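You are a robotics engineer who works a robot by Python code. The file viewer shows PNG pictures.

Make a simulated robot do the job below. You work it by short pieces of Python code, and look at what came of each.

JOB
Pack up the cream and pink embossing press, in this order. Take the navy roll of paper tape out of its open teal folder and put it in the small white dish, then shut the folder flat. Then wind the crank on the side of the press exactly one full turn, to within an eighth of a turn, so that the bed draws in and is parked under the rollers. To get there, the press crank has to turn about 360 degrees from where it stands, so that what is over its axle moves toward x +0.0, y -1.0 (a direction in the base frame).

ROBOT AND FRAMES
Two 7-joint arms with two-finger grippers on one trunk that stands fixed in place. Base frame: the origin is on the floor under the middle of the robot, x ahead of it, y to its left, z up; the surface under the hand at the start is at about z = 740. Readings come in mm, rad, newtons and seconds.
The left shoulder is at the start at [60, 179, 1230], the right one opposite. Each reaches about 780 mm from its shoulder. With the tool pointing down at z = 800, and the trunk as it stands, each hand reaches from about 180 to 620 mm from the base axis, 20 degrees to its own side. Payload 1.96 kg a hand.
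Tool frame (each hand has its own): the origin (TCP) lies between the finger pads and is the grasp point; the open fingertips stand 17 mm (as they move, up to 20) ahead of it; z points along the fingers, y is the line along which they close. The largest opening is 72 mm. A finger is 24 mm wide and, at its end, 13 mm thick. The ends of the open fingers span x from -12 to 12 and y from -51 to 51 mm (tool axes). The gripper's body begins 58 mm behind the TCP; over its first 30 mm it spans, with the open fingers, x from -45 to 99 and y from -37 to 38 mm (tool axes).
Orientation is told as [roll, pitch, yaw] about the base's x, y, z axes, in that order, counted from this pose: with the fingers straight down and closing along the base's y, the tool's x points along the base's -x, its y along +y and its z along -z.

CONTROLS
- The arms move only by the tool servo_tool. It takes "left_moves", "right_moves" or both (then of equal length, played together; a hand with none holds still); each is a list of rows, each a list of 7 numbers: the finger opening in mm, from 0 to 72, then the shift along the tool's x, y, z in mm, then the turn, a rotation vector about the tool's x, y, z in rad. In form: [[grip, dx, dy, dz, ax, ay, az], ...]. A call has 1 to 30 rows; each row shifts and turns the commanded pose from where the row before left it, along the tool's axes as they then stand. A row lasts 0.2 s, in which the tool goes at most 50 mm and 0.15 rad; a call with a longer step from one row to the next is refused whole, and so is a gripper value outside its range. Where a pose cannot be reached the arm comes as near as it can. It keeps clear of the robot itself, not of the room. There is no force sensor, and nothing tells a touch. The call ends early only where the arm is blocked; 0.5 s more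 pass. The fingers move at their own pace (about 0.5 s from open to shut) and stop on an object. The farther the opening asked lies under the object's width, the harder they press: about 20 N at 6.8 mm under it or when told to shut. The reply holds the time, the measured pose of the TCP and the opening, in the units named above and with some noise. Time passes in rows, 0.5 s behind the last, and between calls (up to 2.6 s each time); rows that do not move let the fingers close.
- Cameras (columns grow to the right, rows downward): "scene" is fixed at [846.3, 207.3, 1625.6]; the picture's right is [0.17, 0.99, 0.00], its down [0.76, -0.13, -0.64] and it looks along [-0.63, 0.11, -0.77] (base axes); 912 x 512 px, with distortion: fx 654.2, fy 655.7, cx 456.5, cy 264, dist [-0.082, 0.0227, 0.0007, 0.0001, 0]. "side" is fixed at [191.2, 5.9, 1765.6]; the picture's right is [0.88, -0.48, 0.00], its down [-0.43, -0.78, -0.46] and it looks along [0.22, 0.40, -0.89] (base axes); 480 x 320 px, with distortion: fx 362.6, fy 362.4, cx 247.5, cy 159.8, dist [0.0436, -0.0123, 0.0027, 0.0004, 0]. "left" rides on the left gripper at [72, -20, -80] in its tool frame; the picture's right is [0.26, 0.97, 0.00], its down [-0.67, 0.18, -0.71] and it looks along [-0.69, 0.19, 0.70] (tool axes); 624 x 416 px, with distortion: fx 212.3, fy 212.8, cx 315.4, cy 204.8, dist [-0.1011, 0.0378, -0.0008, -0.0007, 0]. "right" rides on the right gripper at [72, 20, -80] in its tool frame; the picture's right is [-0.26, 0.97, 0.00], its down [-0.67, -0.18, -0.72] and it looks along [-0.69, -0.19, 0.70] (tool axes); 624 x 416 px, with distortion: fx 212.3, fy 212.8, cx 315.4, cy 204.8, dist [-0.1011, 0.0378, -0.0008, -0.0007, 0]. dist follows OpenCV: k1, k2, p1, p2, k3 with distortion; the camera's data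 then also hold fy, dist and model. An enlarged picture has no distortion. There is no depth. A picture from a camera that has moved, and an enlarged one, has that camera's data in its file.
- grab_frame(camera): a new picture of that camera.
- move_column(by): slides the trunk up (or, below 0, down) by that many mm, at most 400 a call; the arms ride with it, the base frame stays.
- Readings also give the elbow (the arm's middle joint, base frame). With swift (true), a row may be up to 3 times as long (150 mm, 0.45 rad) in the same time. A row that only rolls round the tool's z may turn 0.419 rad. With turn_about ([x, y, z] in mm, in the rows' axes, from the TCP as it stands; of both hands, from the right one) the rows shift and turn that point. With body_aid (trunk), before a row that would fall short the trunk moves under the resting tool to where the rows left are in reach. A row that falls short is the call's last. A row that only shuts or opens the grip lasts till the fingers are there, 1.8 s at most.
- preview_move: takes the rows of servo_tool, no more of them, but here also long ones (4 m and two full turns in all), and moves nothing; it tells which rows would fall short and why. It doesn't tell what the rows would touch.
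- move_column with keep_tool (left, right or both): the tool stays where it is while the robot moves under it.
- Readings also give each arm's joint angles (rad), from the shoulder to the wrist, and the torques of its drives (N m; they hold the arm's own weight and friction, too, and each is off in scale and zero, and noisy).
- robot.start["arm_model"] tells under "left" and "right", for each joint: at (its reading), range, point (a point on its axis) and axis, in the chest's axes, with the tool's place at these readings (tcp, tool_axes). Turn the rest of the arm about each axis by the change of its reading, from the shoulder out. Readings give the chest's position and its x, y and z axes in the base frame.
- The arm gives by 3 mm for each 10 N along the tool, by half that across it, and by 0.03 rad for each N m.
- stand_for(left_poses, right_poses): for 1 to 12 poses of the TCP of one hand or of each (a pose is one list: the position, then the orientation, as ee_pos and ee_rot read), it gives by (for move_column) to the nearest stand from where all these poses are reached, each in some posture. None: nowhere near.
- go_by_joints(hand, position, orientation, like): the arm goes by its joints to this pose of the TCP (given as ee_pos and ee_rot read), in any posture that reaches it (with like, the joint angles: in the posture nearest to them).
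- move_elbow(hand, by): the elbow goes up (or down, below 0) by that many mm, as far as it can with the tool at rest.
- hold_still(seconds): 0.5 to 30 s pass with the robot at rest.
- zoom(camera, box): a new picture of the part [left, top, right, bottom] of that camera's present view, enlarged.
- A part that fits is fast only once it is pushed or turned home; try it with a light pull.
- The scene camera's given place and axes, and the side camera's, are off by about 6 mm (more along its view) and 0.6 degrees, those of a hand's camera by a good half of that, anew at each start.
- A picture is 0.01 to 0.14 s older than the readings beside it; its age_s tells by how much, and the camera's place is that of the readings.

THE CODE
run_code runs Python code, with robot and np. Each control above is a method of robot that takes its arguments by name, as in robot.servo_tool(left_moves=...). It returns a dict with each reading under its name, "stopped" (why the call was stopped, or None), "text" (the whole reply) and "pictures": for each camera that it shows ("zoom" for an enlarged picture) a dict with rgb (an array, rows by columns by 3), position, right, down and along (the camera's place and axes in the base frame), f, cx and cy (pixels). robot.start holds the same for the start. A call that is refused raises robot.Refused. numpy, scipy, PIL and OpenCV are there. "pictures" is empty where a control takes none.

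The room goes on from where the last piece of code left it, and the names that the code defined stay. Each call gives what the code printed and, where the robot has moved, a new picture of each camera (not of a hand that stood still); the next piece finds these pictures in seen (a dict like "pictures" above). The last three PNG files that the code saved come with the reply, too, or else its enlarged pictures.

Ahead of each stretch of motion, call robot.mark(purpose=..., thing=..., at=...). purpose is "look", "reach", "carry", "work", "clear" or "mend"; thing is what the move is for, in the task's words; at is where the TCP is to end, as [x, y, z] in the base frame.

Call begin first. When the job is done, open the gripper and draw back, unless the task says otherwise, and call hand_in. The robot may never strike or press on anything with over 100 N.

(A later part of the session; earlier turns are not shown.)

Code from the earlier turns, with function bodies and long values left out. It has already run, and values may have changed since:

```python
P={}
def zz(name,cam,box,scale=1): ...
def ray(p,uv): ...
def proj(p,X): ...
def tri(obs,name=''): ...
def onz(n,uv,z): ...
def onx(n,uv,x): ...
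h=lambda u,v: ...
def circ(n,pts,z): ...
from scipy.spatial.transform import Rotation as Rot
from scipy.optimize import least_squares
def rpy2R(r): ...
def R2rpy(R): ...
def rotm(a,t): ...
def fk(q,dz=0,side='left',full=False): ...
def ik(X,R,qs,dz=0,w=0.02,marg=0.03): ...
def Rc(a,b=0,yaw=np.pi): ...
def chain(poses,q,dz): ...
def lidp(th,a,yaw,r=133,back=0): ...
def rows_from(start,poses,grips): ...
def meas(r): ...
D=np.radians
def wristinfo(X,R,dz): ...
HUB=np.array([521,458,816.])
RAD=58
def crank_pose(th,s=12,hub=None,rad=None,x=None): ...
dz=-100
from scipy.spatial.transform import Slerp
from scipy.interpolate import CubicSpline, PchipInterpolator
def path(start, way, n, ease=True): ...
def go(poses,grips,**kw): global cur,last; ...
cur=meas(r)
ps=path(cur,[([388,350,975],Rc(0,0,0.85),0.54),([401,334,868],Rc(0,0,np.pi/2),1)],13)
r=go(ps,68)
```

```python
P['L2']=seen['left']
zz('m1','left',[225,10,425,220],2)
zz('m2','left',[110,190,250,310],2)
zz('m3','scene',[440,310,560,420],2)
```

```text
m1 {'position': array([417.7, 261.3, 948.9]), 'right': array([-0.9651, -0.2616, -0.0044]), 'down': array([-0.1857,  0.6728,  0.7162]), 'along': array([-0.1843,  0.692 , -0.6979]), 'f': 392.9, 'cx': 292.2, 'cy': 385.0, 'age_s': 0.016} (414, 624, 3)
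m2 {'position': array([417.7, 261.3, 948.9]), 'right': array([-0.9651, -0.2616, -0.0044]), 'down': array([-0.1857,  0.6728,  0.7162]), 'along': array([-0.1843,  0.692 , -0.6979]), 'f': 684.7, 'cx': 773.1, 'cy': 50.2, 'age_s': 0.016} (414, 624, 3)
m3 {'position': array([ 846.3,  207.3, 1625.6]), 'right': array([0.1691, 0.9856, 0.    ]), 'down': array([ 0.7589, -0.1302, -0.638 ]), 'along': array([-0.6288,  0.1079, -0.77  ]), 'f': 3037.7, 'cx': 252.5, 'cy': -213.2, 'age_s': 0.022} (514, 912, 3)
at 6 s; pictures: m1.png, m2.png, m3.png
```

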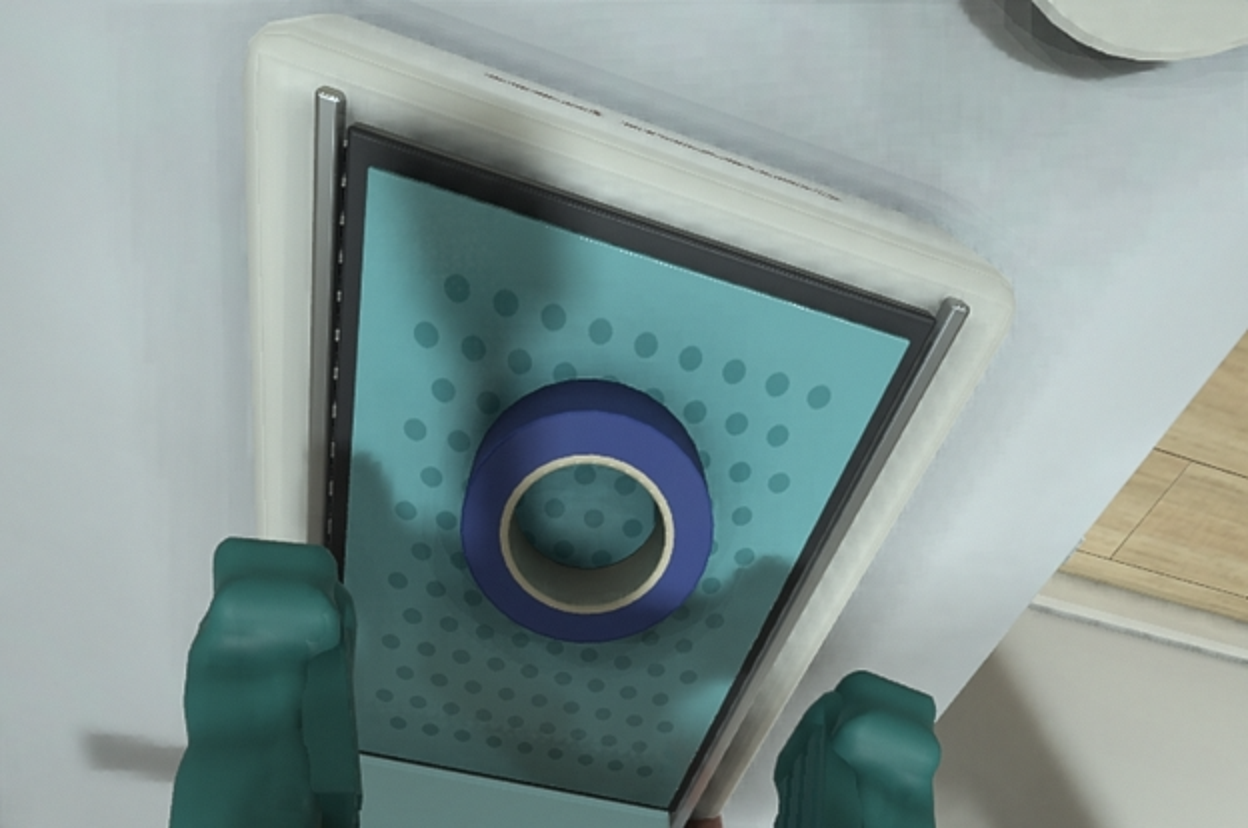

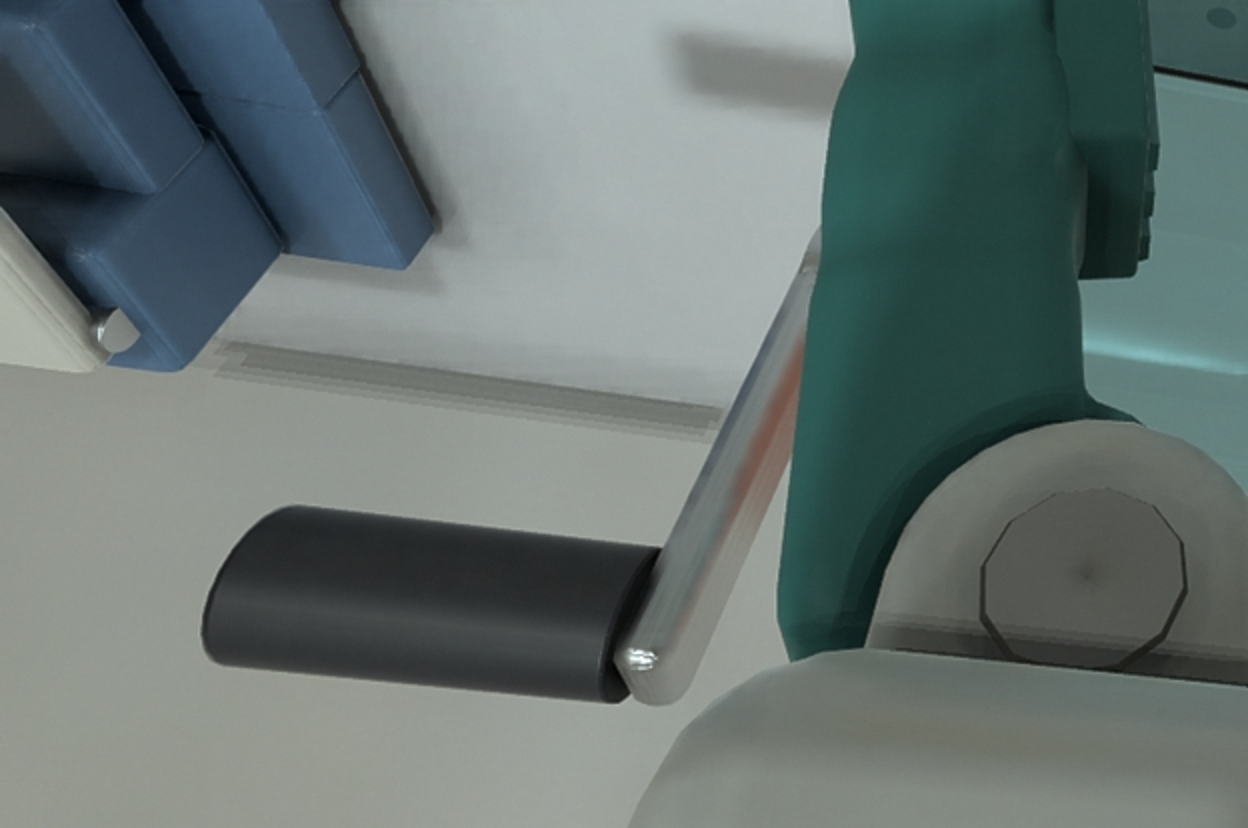

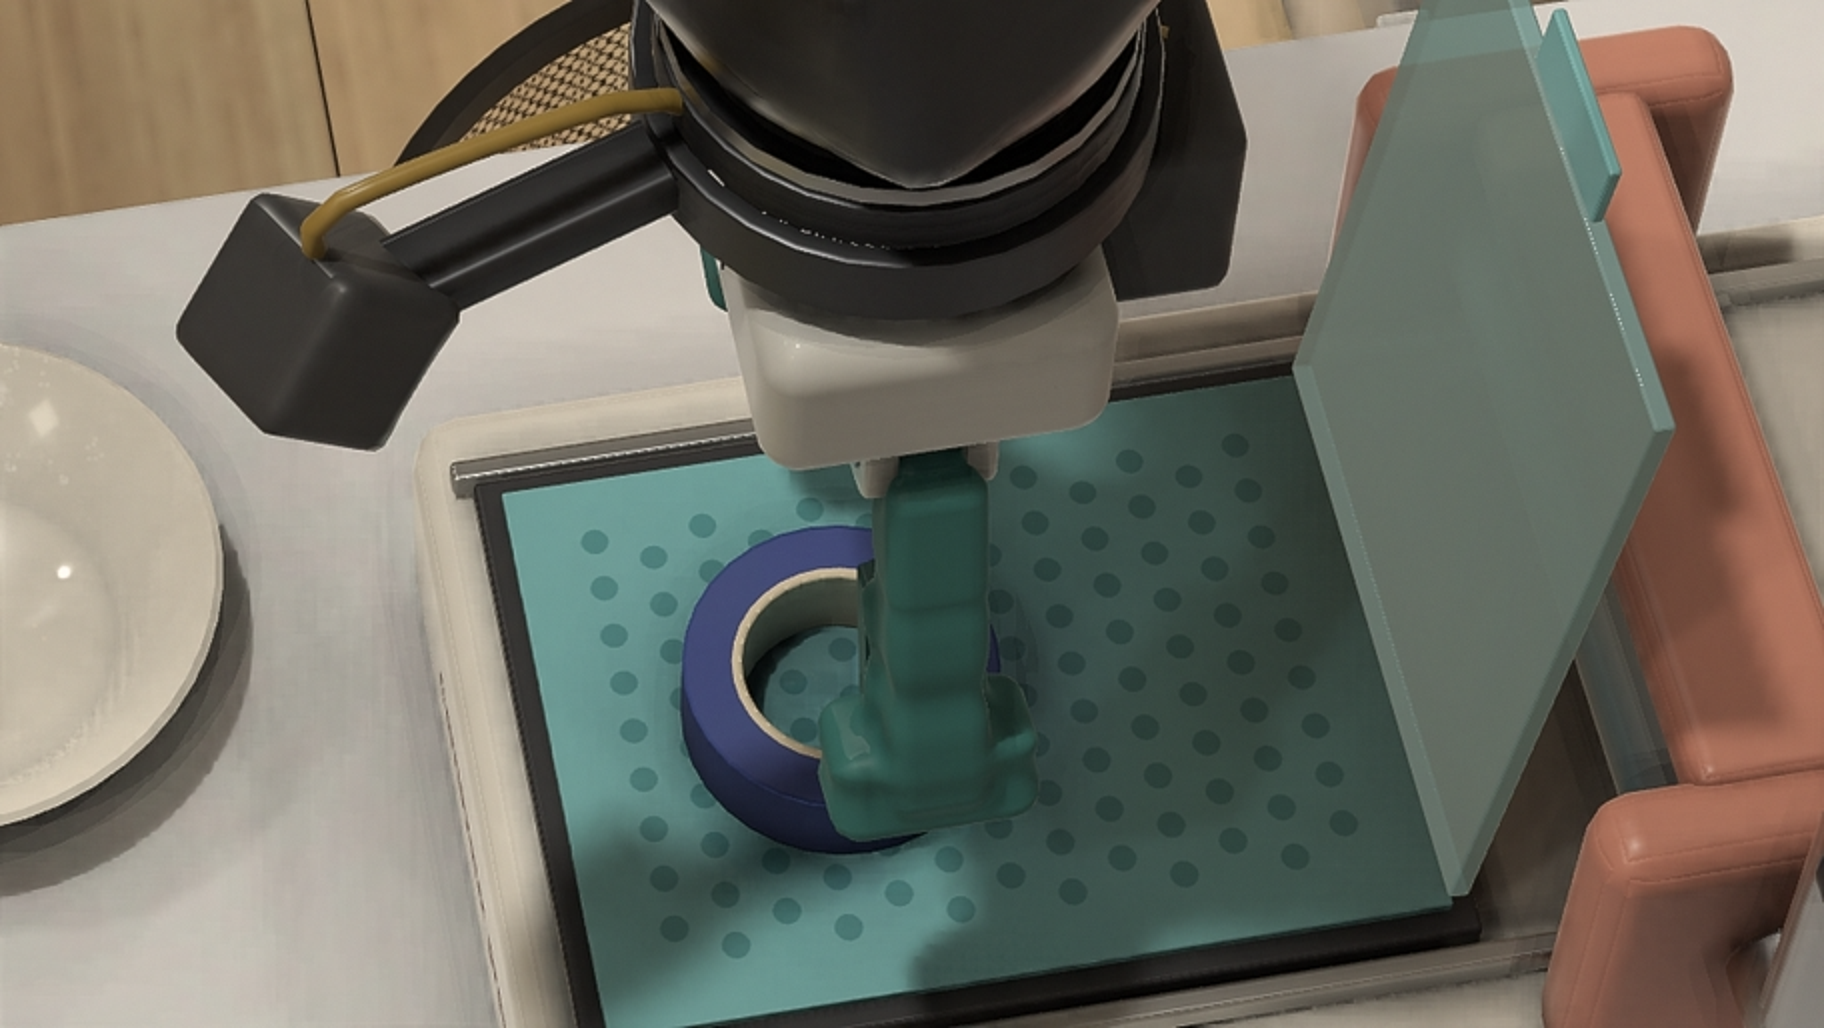

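```python
OBS={
'lidTN':[('s1',(376,38)),('d1',h(285,350)),('l1',h(587,293))],
'lidTF':[('s1',(441,225)),('d1',h(566,214)),('l1',h(492,637))],
'hingeN':[('s1',(315,205)),('d1',h(327,572)),('l1',h(533,138)),('m1',h(669,811))],
'hingeF':[('s1',(368,388)),('d1',h(584,447)),('l1',h(466,436))],
'tape':[('s2',(773,262)),('d2',h(426,109)),('l1',h(231,234)),('r1',h(997,236)),('m1',h(586,540))],
'fFF':[('s2',(646,466)),('d2',h(568,157)),('l0',(125,220)),('r1',h(726,503)),('m1',h(369,167))],
'fFN':[('s2',(590,169)),('d2',h(384,257)),('l0',(126,85)),('r1',h(822,39)),('m1',h(910,340))],
'armc':[('s3',(445,110)),('d3',h(432,270)),('l5',h(635,170)),('r5',h(1195,55)),('m2',h(640,658))],
'hend':[('s3',(587,438)),('d3',h(632,163)),('l5',h(603,370)),('r5',h(1030,288)),('m2',h(250,585))],
'y1':[('sc',(414,437)),('d2',h(612,356)),('r1',h(410,483)),('l0',(56,152))],
'y2':[('sc',(418,488)),('d2',h(757,286)),('r1',h(391,721)),('l0',(59,234))],
'tabN':[('s1',(405,84)),('d1',h(383,277)),('l1',h(552,452))],
'tabF':[('s1',(422,138)),('d1',h(464,240)),('l1',h(526,555))],
'levB':[('d5',h(326,126)),('l5',h(898,585)),('r5',h(934,492)),('m2',h(95,368))],
'hub':[('s3',(418,328)),('d3',h(422,418))],
'dish':[('s2',(285,219)),('d2',h(438,481))],
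'dot1':[('s2',(639,196)),('d2',h(389,218)),('r1',h(868,84)),('m1',h(819,396)),('l1',h(141,57))],
'dot2':[('s2',(682,406)),('d2',h(520,148)),('r1',h(789,425)),('m1',h(456,288)),('l1',h(136,298))],
}
def camkey(n):
    p=P[n]['position']
    if np.allclose(p,[846.3,207.3,1625.6],atol=.2): return 'scene',None
    if np.allclose(p,[191.2,5.9,1765.6],atol=.2): return 'side',None
    return ('right' if p[1]<100 else 'left'),tuple(np.round(p,0))
def corr(p,e,e2=None):
    B=np.array([p['right'],p['down'],p['along']],float).T
    pos=p['position']+B@e[:3];B2=B@Rot.from_rotvec(e[3:]).as_matrix()
    if e2 is not None: pos=pos+e2[:3];B2=Rot.from_rotvec(e2[3:]).as_matrix()@B2
    q=dict(p);q.update(position=pos,right=B2[:,0],down=B2[:,1],along=B2[:,2]);return q
def bundle(OBS,extra=None):
    import io,contextlib
    names=list(OBS)
    with contextlib.redirect_stdout(io.StringIO()): X0=np.array([tri(OBS[n]) for n in names])
    cams=['scene','side','left','right'];views=sorted({camkey(n)[1] for o in OBS.values() for n,_ in o}-{None})
    sig={'scene':[3.5,3.5,6,.006,.006,.006],'side':[3.5,3.5,6,.006,.006,.006],'left':[2,2,3,.0035,.0035,.0035],'right':[2,2,3,.0035,.0035,.0035]}
    sv=np.array([.7,.7,.7,.002,.002,.002])
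    def unpack(v):
        E={c:v[6*i:6*i+6]*sig[c] for i,c in enumerate(cams)};k=24
        V={w:v[k+6*i:k+6*i+6]*sv for i,w in enumerate(views)};k+=6*len(views)
        return E,V,v[k:].reshape(-1,3),k
    def f(v):
        E,V,X,k=unpack(v);res=list(v[:k]);C={}
        for n,x in zip(names,X):
            for pn,uv in OBS[n]:
                if pn not in C:
                    c,w=camkey(pn);C[pn]=corr(P[pn],E[c],V.get(w))
                o,d=ray(C[pn],uv);e=(x-o)-d*((x-o)@d)
                res+=list(e/(0.35+0.0004*np.linalg.norm(x-o)))
        if extra: res+=extra(dict(zip(names,X)))
        return np.array(res)
    s=least_squares(f,np.r_[np.zeros(24+6*len(views)),X0.ravel()],loss='soft_l1',f_scale=2)
    E,V,X,k=unpack(s.x);cov=np.linalg.inv(s.jac.T@s.jac);sd=np.sqrt(np.diag(cov))[k:].reshape(-1,3)
    for n,x,d in zip(names,X,sd): print(n,x.round(1),d.round(1))
    print({c:np.round(e,3).tolist() for c,e in E.items()},'rms',np.sqrt(np.mean(s.fun**2)).round(2))
    return dict(zip(names,X)),E,V
ex=lambda X:[(X['y1'][2]-X['y2'][2])/.3,(X['fFF'][2]-X['fFN'][2])/.3,(X['dot1'][2]-X['fFN'][2])/.3,(X['dot2'][2]-X['fFN'][2])/.3,(X['hingeN'][2]-X['fFN'][2])/1,(X['y1'][2]-740.3)/3]
XS,E,V=bundle(OBS,ex)
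def cp(n):
    c,w=camkey(n);P[n+'c']=corr(P[n],E[c],V.get(w));return n+'c'
zt=XS['tape'][2]
print('tape',circ(cp('m1'),[h(462,535),h(588,410),h(713,535),h(588,642)],zt))
for z in (758,761,764): print(z,circ(cp('s2'),[(133,230),(292,87),(438,210),(280,355),(170,133),(395,305),(390,120),(175,315)],z),circ(cp('d2'),[h(332,480),h(440,376),h(545,480),h(440,588)],z),circ(cp('r1'),[h(222,100),h(245,243),h(350,306),h(470,240),h(550,110),h(580,10)],z))
for z in (741,743,745,747): print('bottom',z,circ('s2c',[(198,255),(288,173),(378,245),(288,331)],z))
```

```text
lidTN [352.8 429.6 928.4] [0.9 0.9 2. ]
lidTF [445.3 429.5 929.3] [1.  0.9 1.9]
hingeN [352.  416.3 801.9] [1. 1. 2.]
hingeF [446.2 416.1 801.5] [1.  1.  2.2]
tape [398.8 332.6 815.8] [0.9 1.  2. ]
fFF [445.7 288.6 800.9] [1.  1.  1.9]
fFN [352.3 288.7 800.9] [1.  1.  1.9]
armc [481.6 449.8 883.1] [1.  1.  1.8]
hend [528.3 455.6 877. ] [1.  1.  1.8]
y1 [428.7 214.4 742.7] [1.1 1.1 2.1]
y2 [503.4 210.1 742.8] [1.2 1.2 2.2]
tabN [385.4 430.6 940.2] [0.9 0.9 1.9]
tabF [412.2 430.6 940.8] [0.9 0.9 1.9]
levB [634.  555.5 800.8] [1.6 1.6 2.3]
hub [483.7 455.1 820.1] [1.1 1.3 2.5]
dish [330.7 200.5 762.5] [1.3 1.3 2.6]
dot1 [363.2 301.4 800.9] [1.  1.  1.9]
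dot2 [430.1 301.4 800.9] [0.9 1.  1.9]
{'scene': [-0.585, 0.119, 7.745, 0.003, -0.002, 0.002], 'side': [0.242, 0.651, 4.379, 0.002, -0.001, 0.003], 'left': [-0.379, 0.358, -2.995, 0.001, 0.001, 0.001], 'right': [-0.865, -1.399, 0.217, 0.003, -0.001, -0.003]} rms 0.46
tape (array([398.7, 332.4]), np.float64(23.7), np.float64(0.08))
758 (array([326.8, 200.6]), np.float64(45.6), np.float64(0.59)) (array([331.8, 201.5]), np.float64(45.5), np.float64(0.17)) (array([330.8, 201.1]), np.float64(46.3), np.float64(0.55))
761 (array([328.6, 200.6]), np.float64(45.5), np.float64(0.59)) (array([331.4, 200.9]), np.float64(45.3), np.float64(0.16)) (array([330.7, 200.2]), np.float64(46.0), np.float64(0.55))
764 (array([330.4, 200.7]), np.float64(45.3), np.float64(0.59)) (array([331. , 200.3]), np.float64(45.2), np.float64(0.16)) (array([330.7, 199.4]), np.float64(45.7), np.float64(0.54))
bottom 741 (array([328.9, 200.2]), np.float64(27.2), np.float64(0.01))
bottom 743 (array([330.1, 200.2]), np.float64(27.2), np.float64(0.01))
bottom 745 (array([331.2, 200.2]), np.float64(27.1), np.float64(0.01))
bottom 747 (array([332.4, 200.3]), np.float64(27.0), np.float64(0.01))
at 6 s; pictures: none, as the robot has not moved
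```

```python
cur=meas(last)
Rg=Rc(0,0,np.pi/2)
ps=path(cur,[([398.7,332.5,825.5],Rg,1)],4)
r=go(ps+[ps[-1]],[66,62,60,58,41])
zz('m4','left',[215,110,425,310],2)
zz('m5','scene',[450,335,550,425],1)
```

```text
max step 12.2 0.001 5
time: 7.9
left_ee_pos: [397.1, 334.5, 825.7]
left_ee_rot: [0.004, 0.003, 1.573]
left_width: 47.9
left_joint angles: [0.295, 0.826, -0.152, 1.937, 0.291, 0.401, 0.904]
left_joint torques: [1.02, -17.3, -1.24, -2.57, -0.05, 0.06, -0.04]
left_elbow: [270.9, 247.5, 1290.1]
right_ee_pos: [398.4, 52.8, 1028.6]
right_ee_rot: [0.0, 0.001, 0.001]
right_width: 72.1
right_joint angles: [-0.62, 0.382, -0.023, 1.805, 0.009, 0.955, 0.592]
right_joint torques: [-0.17, -9.76, -0.49, -6.65, -0.18, 0.07, -0.28]
right_elbow: [171.6, -99.9, 1370.2]
left joints allow a turn about the tool's z of: [5.061, -2.618]
trunk travel left (down, up): [-675.0, 315.0]
chest position: [1.4, 1.0, 1131.9]
chest axes: [[1.0, 0.0, -0.0018], [0.0, 1.0, -0.0011], [0.0018, 0.0011, 1.0]]
err [-1.6  2.   0.2] [-0.003  0.004  0.002]
m4 {'position': array([416.9, 262.5, 905.1]), 'right': array([-0.9644, -0.2647,  0.0028]), 'down': array([-0.1835,  0.6759,  0.7138]), 'along': array([-0.1908,  0.6878, -0.7004]), 'f': 420.7, 'cx': 301.6, 'cy': 195.3, 'age_s': 0.024} (414, 624, 3)
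m5 {'position': array([ 846.3,  207.3, 1625.6]), 'right': array([0.1691, 0.9856, 0.    ]), 'down': array([ 0.7589, -0.1302, -0.638 ]), 'along': array([-0.6288,  0.1079, -0.77  ]), 'f': 3705.3, 'cx': 207.9, 'cy': -401.5, 'age_s': 0.031} (514, 912, 3)
at 8 s; pictures: scene, left, side, m4.png, m5.png
```

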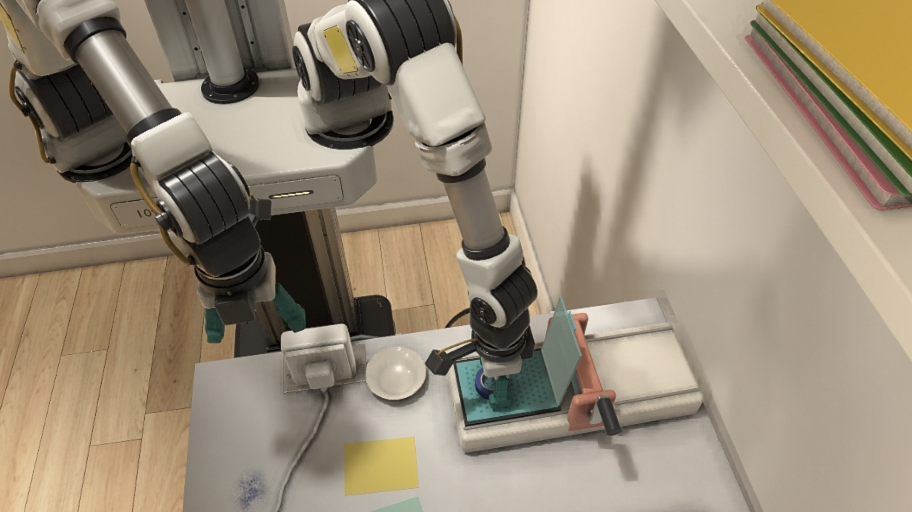

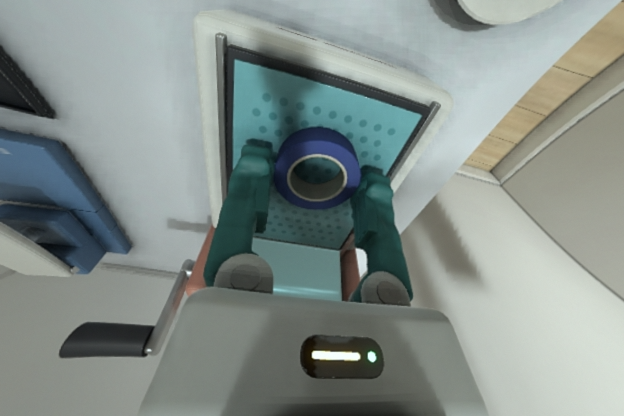

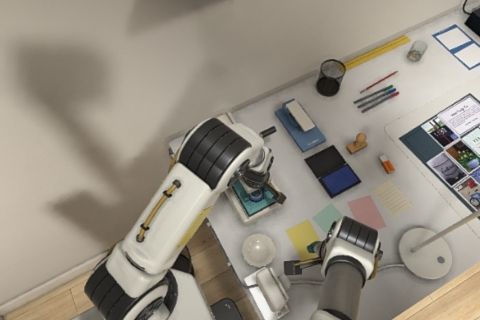

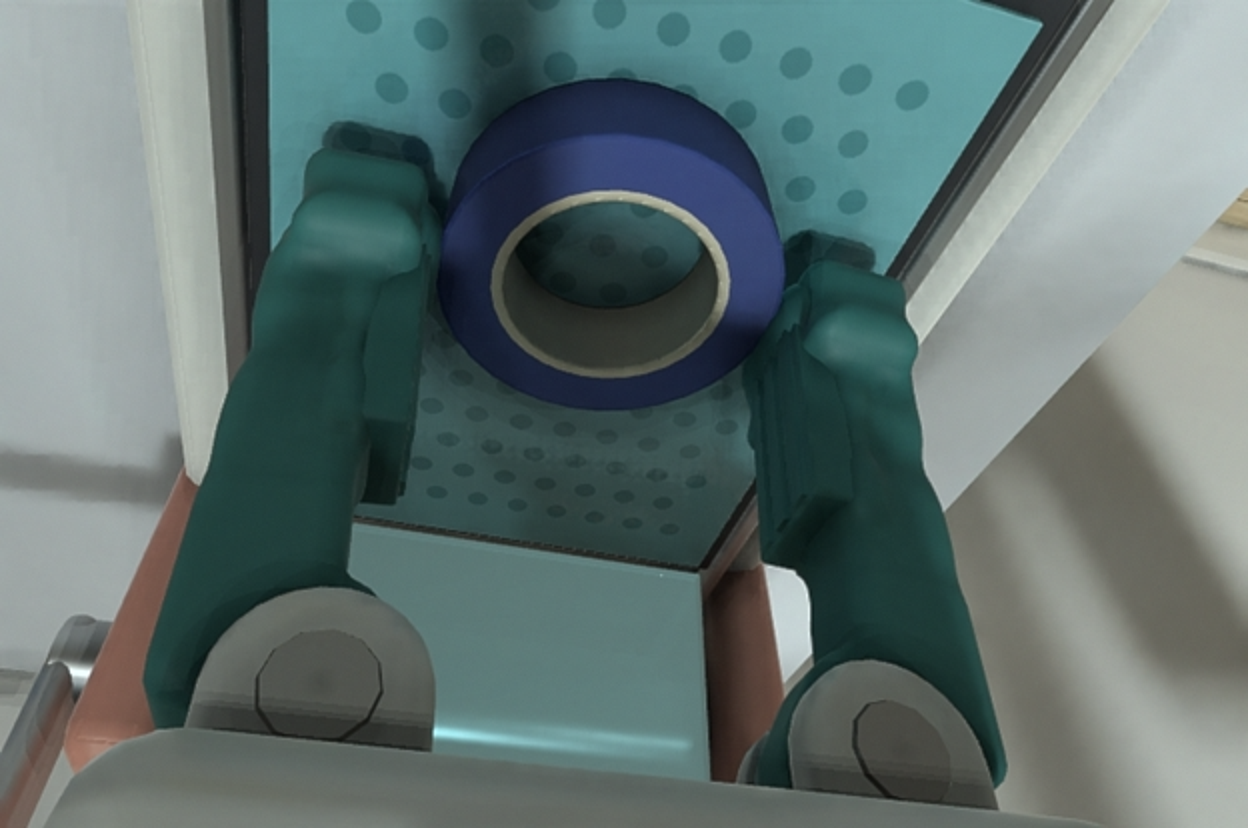

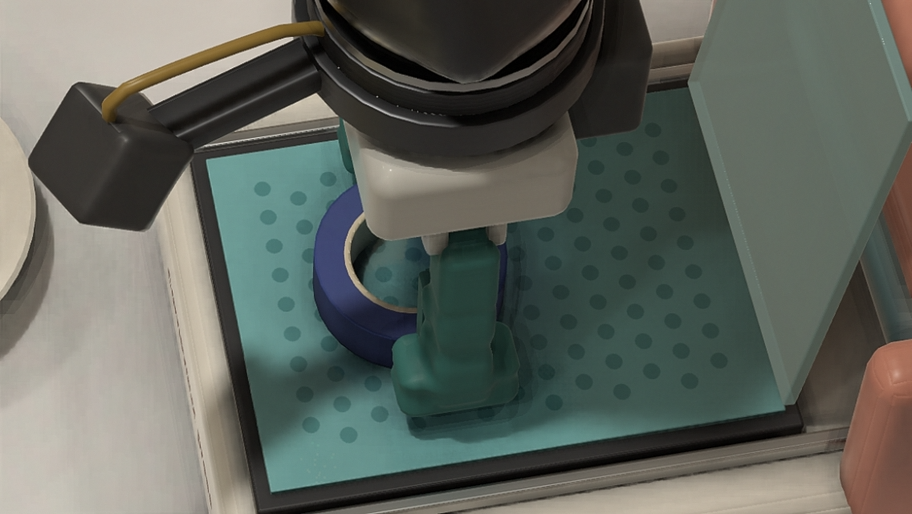

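```python
P['L3']=seen['left']
zz('m6','left',[150,220,260,370],2)
zz('m7','left',[50,290,190,380],2)
zz('m8','left',[190,0,460,270],2)
print(circ(cp('m4'),[h(440,275),h(612,135),h(785,285),h(612,410)],815.8), circ('m4c',[h(492,285),h(612,190),h(729,285),h(612,377)],815.8))
print(circ(cp('m5'),[(345,255),(365,215),(375,300),(405,311)],815.8))
print(onz('m5c',(455,416),806),onz('m4c',h(368,152),806),onz('m4c',h(855,268),806))
```

```text
m6 {'position': array([416.9, 262.5, 905.1]), 'right': array([-0.9644, -0.2647,  0.0028]), 'down': array([-0.1835,  0.6759,  0.7138]), 'along': array([-0.1908,  0.6878, -0.7004]), 'f': 542.8, 'cx': 609.8, 'cy': -39.1, 'age_s': 0.024} (414, 624, 3)
m7 {'position': array([416.9, 262.5, 905.1]), 'right': array([-0.9644, -0.2647,  0.0028]), 'down': array([-0.1835,  0.6759,  0.7138]), 'along': array([-0.1908,  0.6878, -0.7004]), 'f': 888.5, 'cx': 1172.8, 'cy': -372.3, 'age_s': 0.024} (414, 624, 3)
m8 {'position': array([416.9, 262.5, 905.1]), 'right': array([-0.9644, -0.2647,  0.0028]), 'down': array([-0.1835,  0.6759,  0.7138]), 'along': array([-0.1908,  0.6878, -0.7004]), 'f': 306.3, 'cx': 296.8, 'cy': 314.8, 'age_s': 0.024} (414, 624, 3)
(array([396.5, 331.5]), np.float64(23.8), np.float64(0.03)) (array([396.8, 331.6]), np.float64(16.4), np.float64(0.01))
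(array([396.5, 331.8]), np.float64(15.3), np.float64(0.19))
[436.20606401 335.47930451 806.        ] [432.29482247 324.60539081 806.        ] [360.48334803 324.99980543 806.        ]
at 8 s; pictures: m6.png, m7.png, m8.png
```

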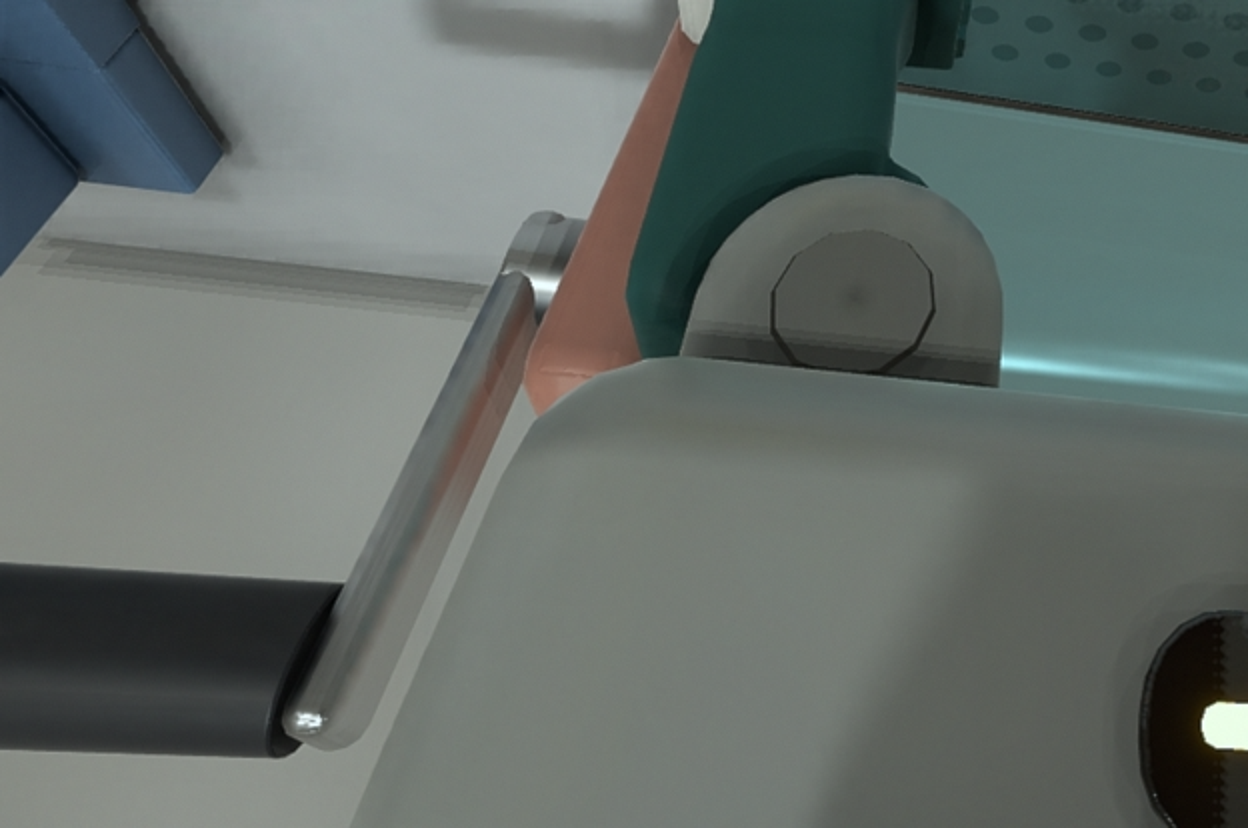

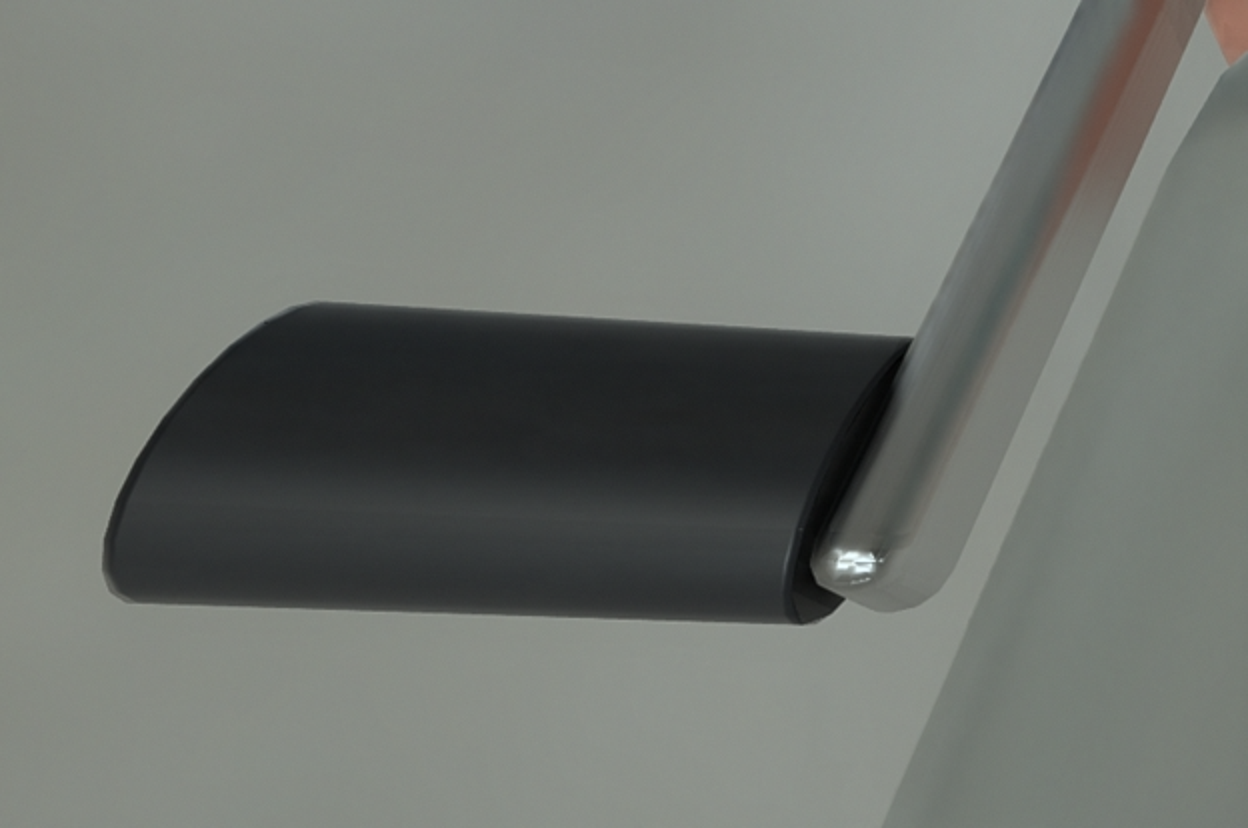

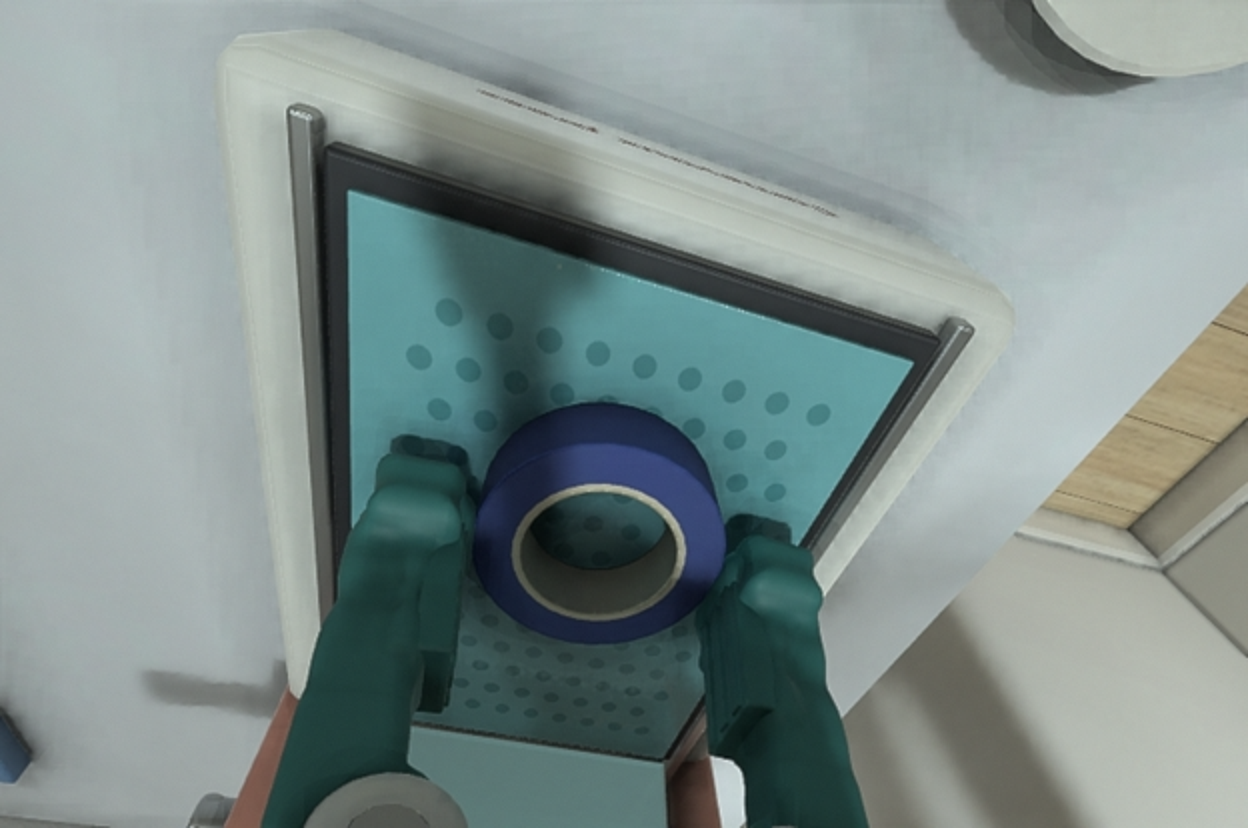

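```python
robot.mark(purpose='carry',thing='navy roll of paper tape to the small white dish',at=[331,200.5,781])
cur=meas(last)
ps=path(cur,[([395,329,850],Rc(0,0,1.66),0.2),([352,238,856],Rc(0,0,2.35),0.68),([331,200.5,815],Rc(0,0,2.65),1)],12)
r=go(ps,41)
zz('n1','left',[210,70,430,280],2)
zz('n2','scene',[340,320,460,420],1)
```

```text
max step 25.6 0.14 12
time: 10.8
left_ee_pos: [334.1, 199.0, 814.7]
left_ee_rot: [-0.006, -0.005, 2.647]
left_width: 47.9
left_joint angles: [-0.126, 0.738, -0.183, 2.307, 0.827, 0.157, 1.817]
left_joint torques: [0.29, -14.99, -1.22, -1.27, -0.09, -0.02, -0.07]
left_elbow: [265.0, 155.4, 1310.3]
right_ee_pos: [398.4, 52.4, 1028.7]
right_ee_rot: [0.0, 0.001, 0.001]
right_width: 72.1
right_joint angles: [-0.62, 0.382, -0.023, 1.805, 0.009, 0.955, 0.592]
right_joint torques: [-0.55, -9.94, -0.38, -6.78, -0.22, 0.12, -0.32]
right_elbow: [171.6, -99.9, 1370.2]
left joints allow a turn about the tool's z of: [6.283, -1.571]
trunk travel left (down, up): [-675.0, 315.0]
chest position: [1.5, 1.4, 1132.5]
chest axes: [[1.0, 0.0, -0.0018], [0.0, 1.0, -0.0007], [0.0018, 0.0007, 1.0]]
err [ 3.1 -1.5 -0.3] [ 0.008  0.002 -0.003]
n1 {'position': array([405. , 181.7, 893.2]), 'right': array([-0.225 , -0.9743, -0.0078]), 'down': array([-0.6799,  0.1513,  0.7175]), 'along': array([-0.6979,  0.1669, -0.6965]), 'f': 398.5, 'cx': 302.1, 'cy': 267.1, 'age_s': 0.036} (414, 624, 3)
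n2 {'position': array([ 846.3,  207.3, 1625.6]), 'right': array([0.1691, 0.9856, 0.    ]), 'down': array([ 0.7589, -0.1302, -0.638 ]), 'along': array([-0.6288,  0.1079, -0.77  ]), 'f': 3334.2, 'cx': 745.9, 'cy': -284.9, 'age_s': 0.042} (514, 912, 3)
at 11 s; pictures: scene, left, side, n1.png, n2.png
```

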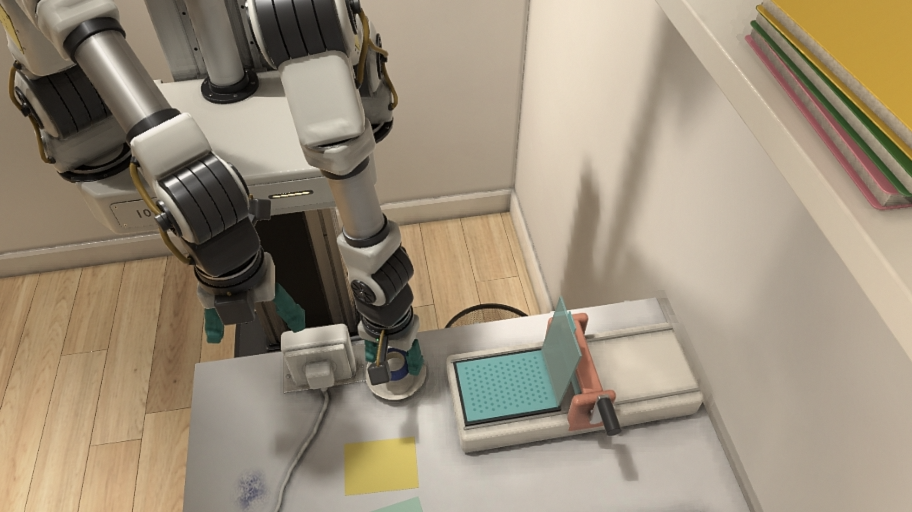

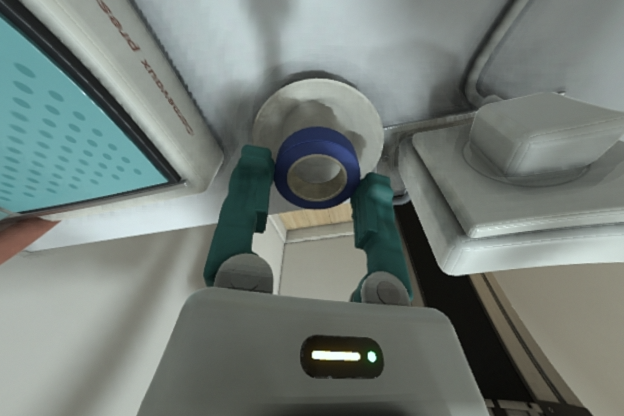

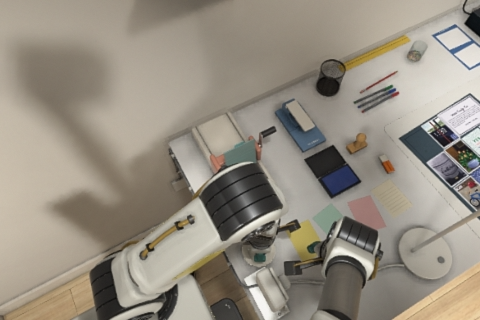

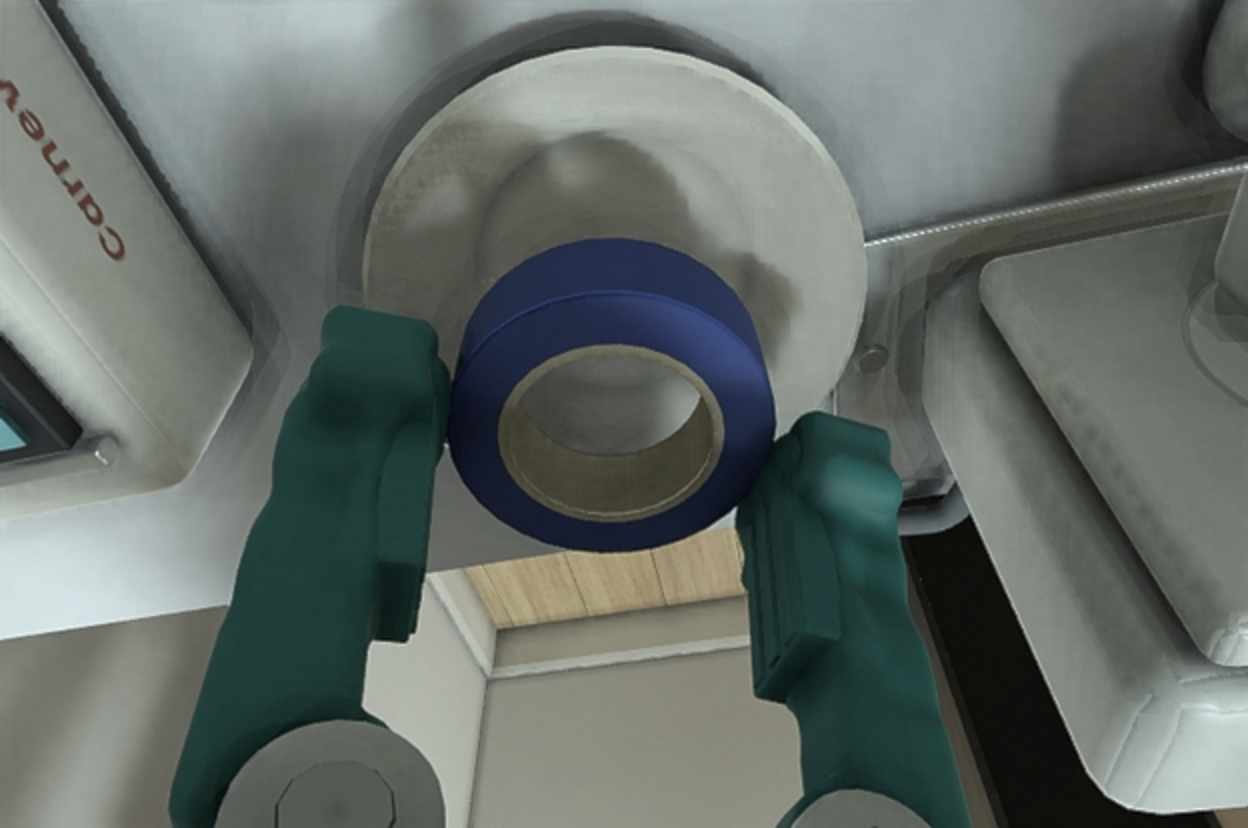

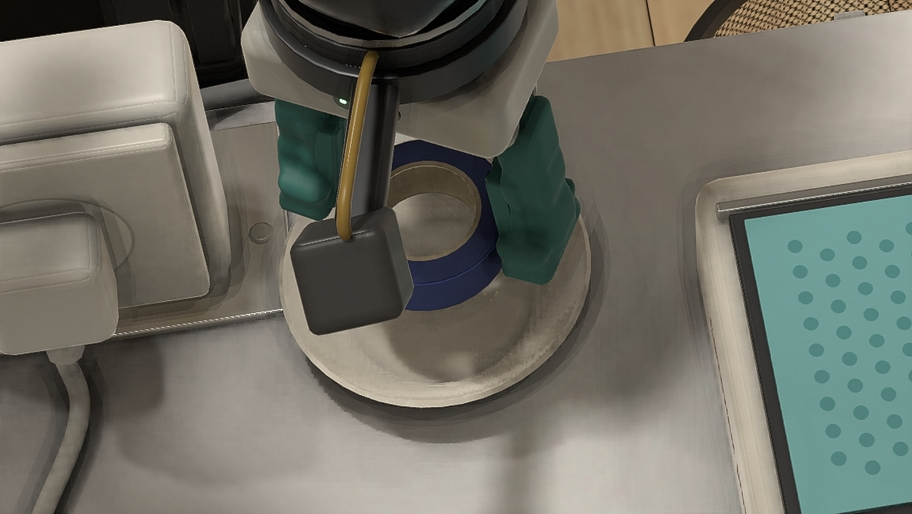

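```python
for z in (758,761,764,767):
    print(z,circ(cp('n1'),[h(363,280),h(400,160),h(490,77),h(605,45),h(740,75),h(835,165),h(867,275),h(835,388)],z))
for z in (741,744,747):
    print(z,circ('n1c',[h(478,255),h(520,175),h(610,140),h(705,170),h(750,235)],z))
print(circ('n1c',[h(449,430),h(612,292),h(775,435),h(612,552)],814.7-9.9))
print(meas(last))
```

```text
758 (array([325.7, 199.2]), np.float64(48.0), np.float64(0.17))
761 (array([327.4, 198.8]), np.float64(46.9), np.float64(0.17))
764 (array([329.2, 198.4]), np.float64(45.9), np.float64(0.16))
767 (array([331. , 198.1]), np.float64(44.8), np.float64(0.16))
741 (array([325.2, 199.1]), np.float64(28.9), np.float64(0.07))
744 (array([326.8, 198.7]), np.float64(28.4), np.float64(0.06))
747 (array([328.4, 198.4]), np.float64(27.8), np.float64(0.06))
(array([334.9, 197.7]), np.float64(23.7), np.float64(0.08))
(array([334.1, 199. , 814.7]), array([[ 0.88015114, -0.47469102, -0.00155269],
       [-0.47466723, -0.88013206,  0.00765425],
       [-0.00499998, -0.00599989, -0.9999695 ]]))
at 11 s; pictures: none, as the robot has not moved
```

```python
cur=meas(last)
ps=path(cur,[([330.3,198.5,782.5],Rc(0,0,2.68),1)],4)
r=go(ps,41)
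zz('n3','left',[210,70,430,280],2)
zz('n4','scene',[340,320,460,420],1)
```

```text
max step 9.1 0.01 4
time: 12.0
left_ee_pos: [328.6, 198.3, 781.6]
left_ee_rot: [0.0, 0.004, 2.68]
left_width: 47.9
left_joint angles: [0.049, 0.853, -0.024, 2.264, 0.86, 0.028, 1.754]
left_joint torques: [0.4, -16.05, -0.22, -0.5, -0.09, -0.1, -0.03]
left_elbow: [286.6, 190.0, 1286.9]
right_ee_pos: [398.4, 52.4, 1028.8]
right_ee_rot: [0.0, -0.001, 0.001]
right_width: 72.1
right_joint angles: [-0.62, 0.382, -0.023, 1.805, 0.009, 0.955, 0.592]
right_joint torques: [-0.23, -9.63, -0.39, -6.77, -0.17, 0.14, -0.32]
right_elbow: [168.4, -101.0, 1368.0]
left joints allow a turn about the tool's z of: [6.283, -1.745]
trunk travel left (down, up): [-675.0, 315.0]
chest position: [1.5, 1.5, 1132.5]
chest axes: [[1.0, 0.0, -0.0018], [0.0, 1.0, -0.0008], [0.0018, 0.0008, 1.0]]
err [-1.7 -0.2 -0.9] [-0.002 -0.004 -0.   ]
n3 {'position': array([401.9, 184.9, 862.9]), 'right': array([-0.1938, -0.981 ,  0.0019]), 'down': array([-0.6872,  0.1372,  0.7133]), 'along': array([-0.7001,  0.1369, -0.7008]), 'f': 398.5, 'cx': 302.1, 'cy': 267.1, 'age_s': 0.04} (414, 624, 3)
n4 {'position': array([ 846.3,  207.3, 1625.6]), 'right': array([0.1691, 0.9856, 0.    ]), 'down': array([ 0.7589, -0.1302, -0.638 ]), 'along': array([-0.6288,  0.1079, -0.77  ]), 'f': 3334.2, 'cx': 745.9, 'cy': -284.9, 'age_s': 0.047} (514, 912, 3)
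at 12 s; pictures: scene, left, side, n3.png, n4.png
```

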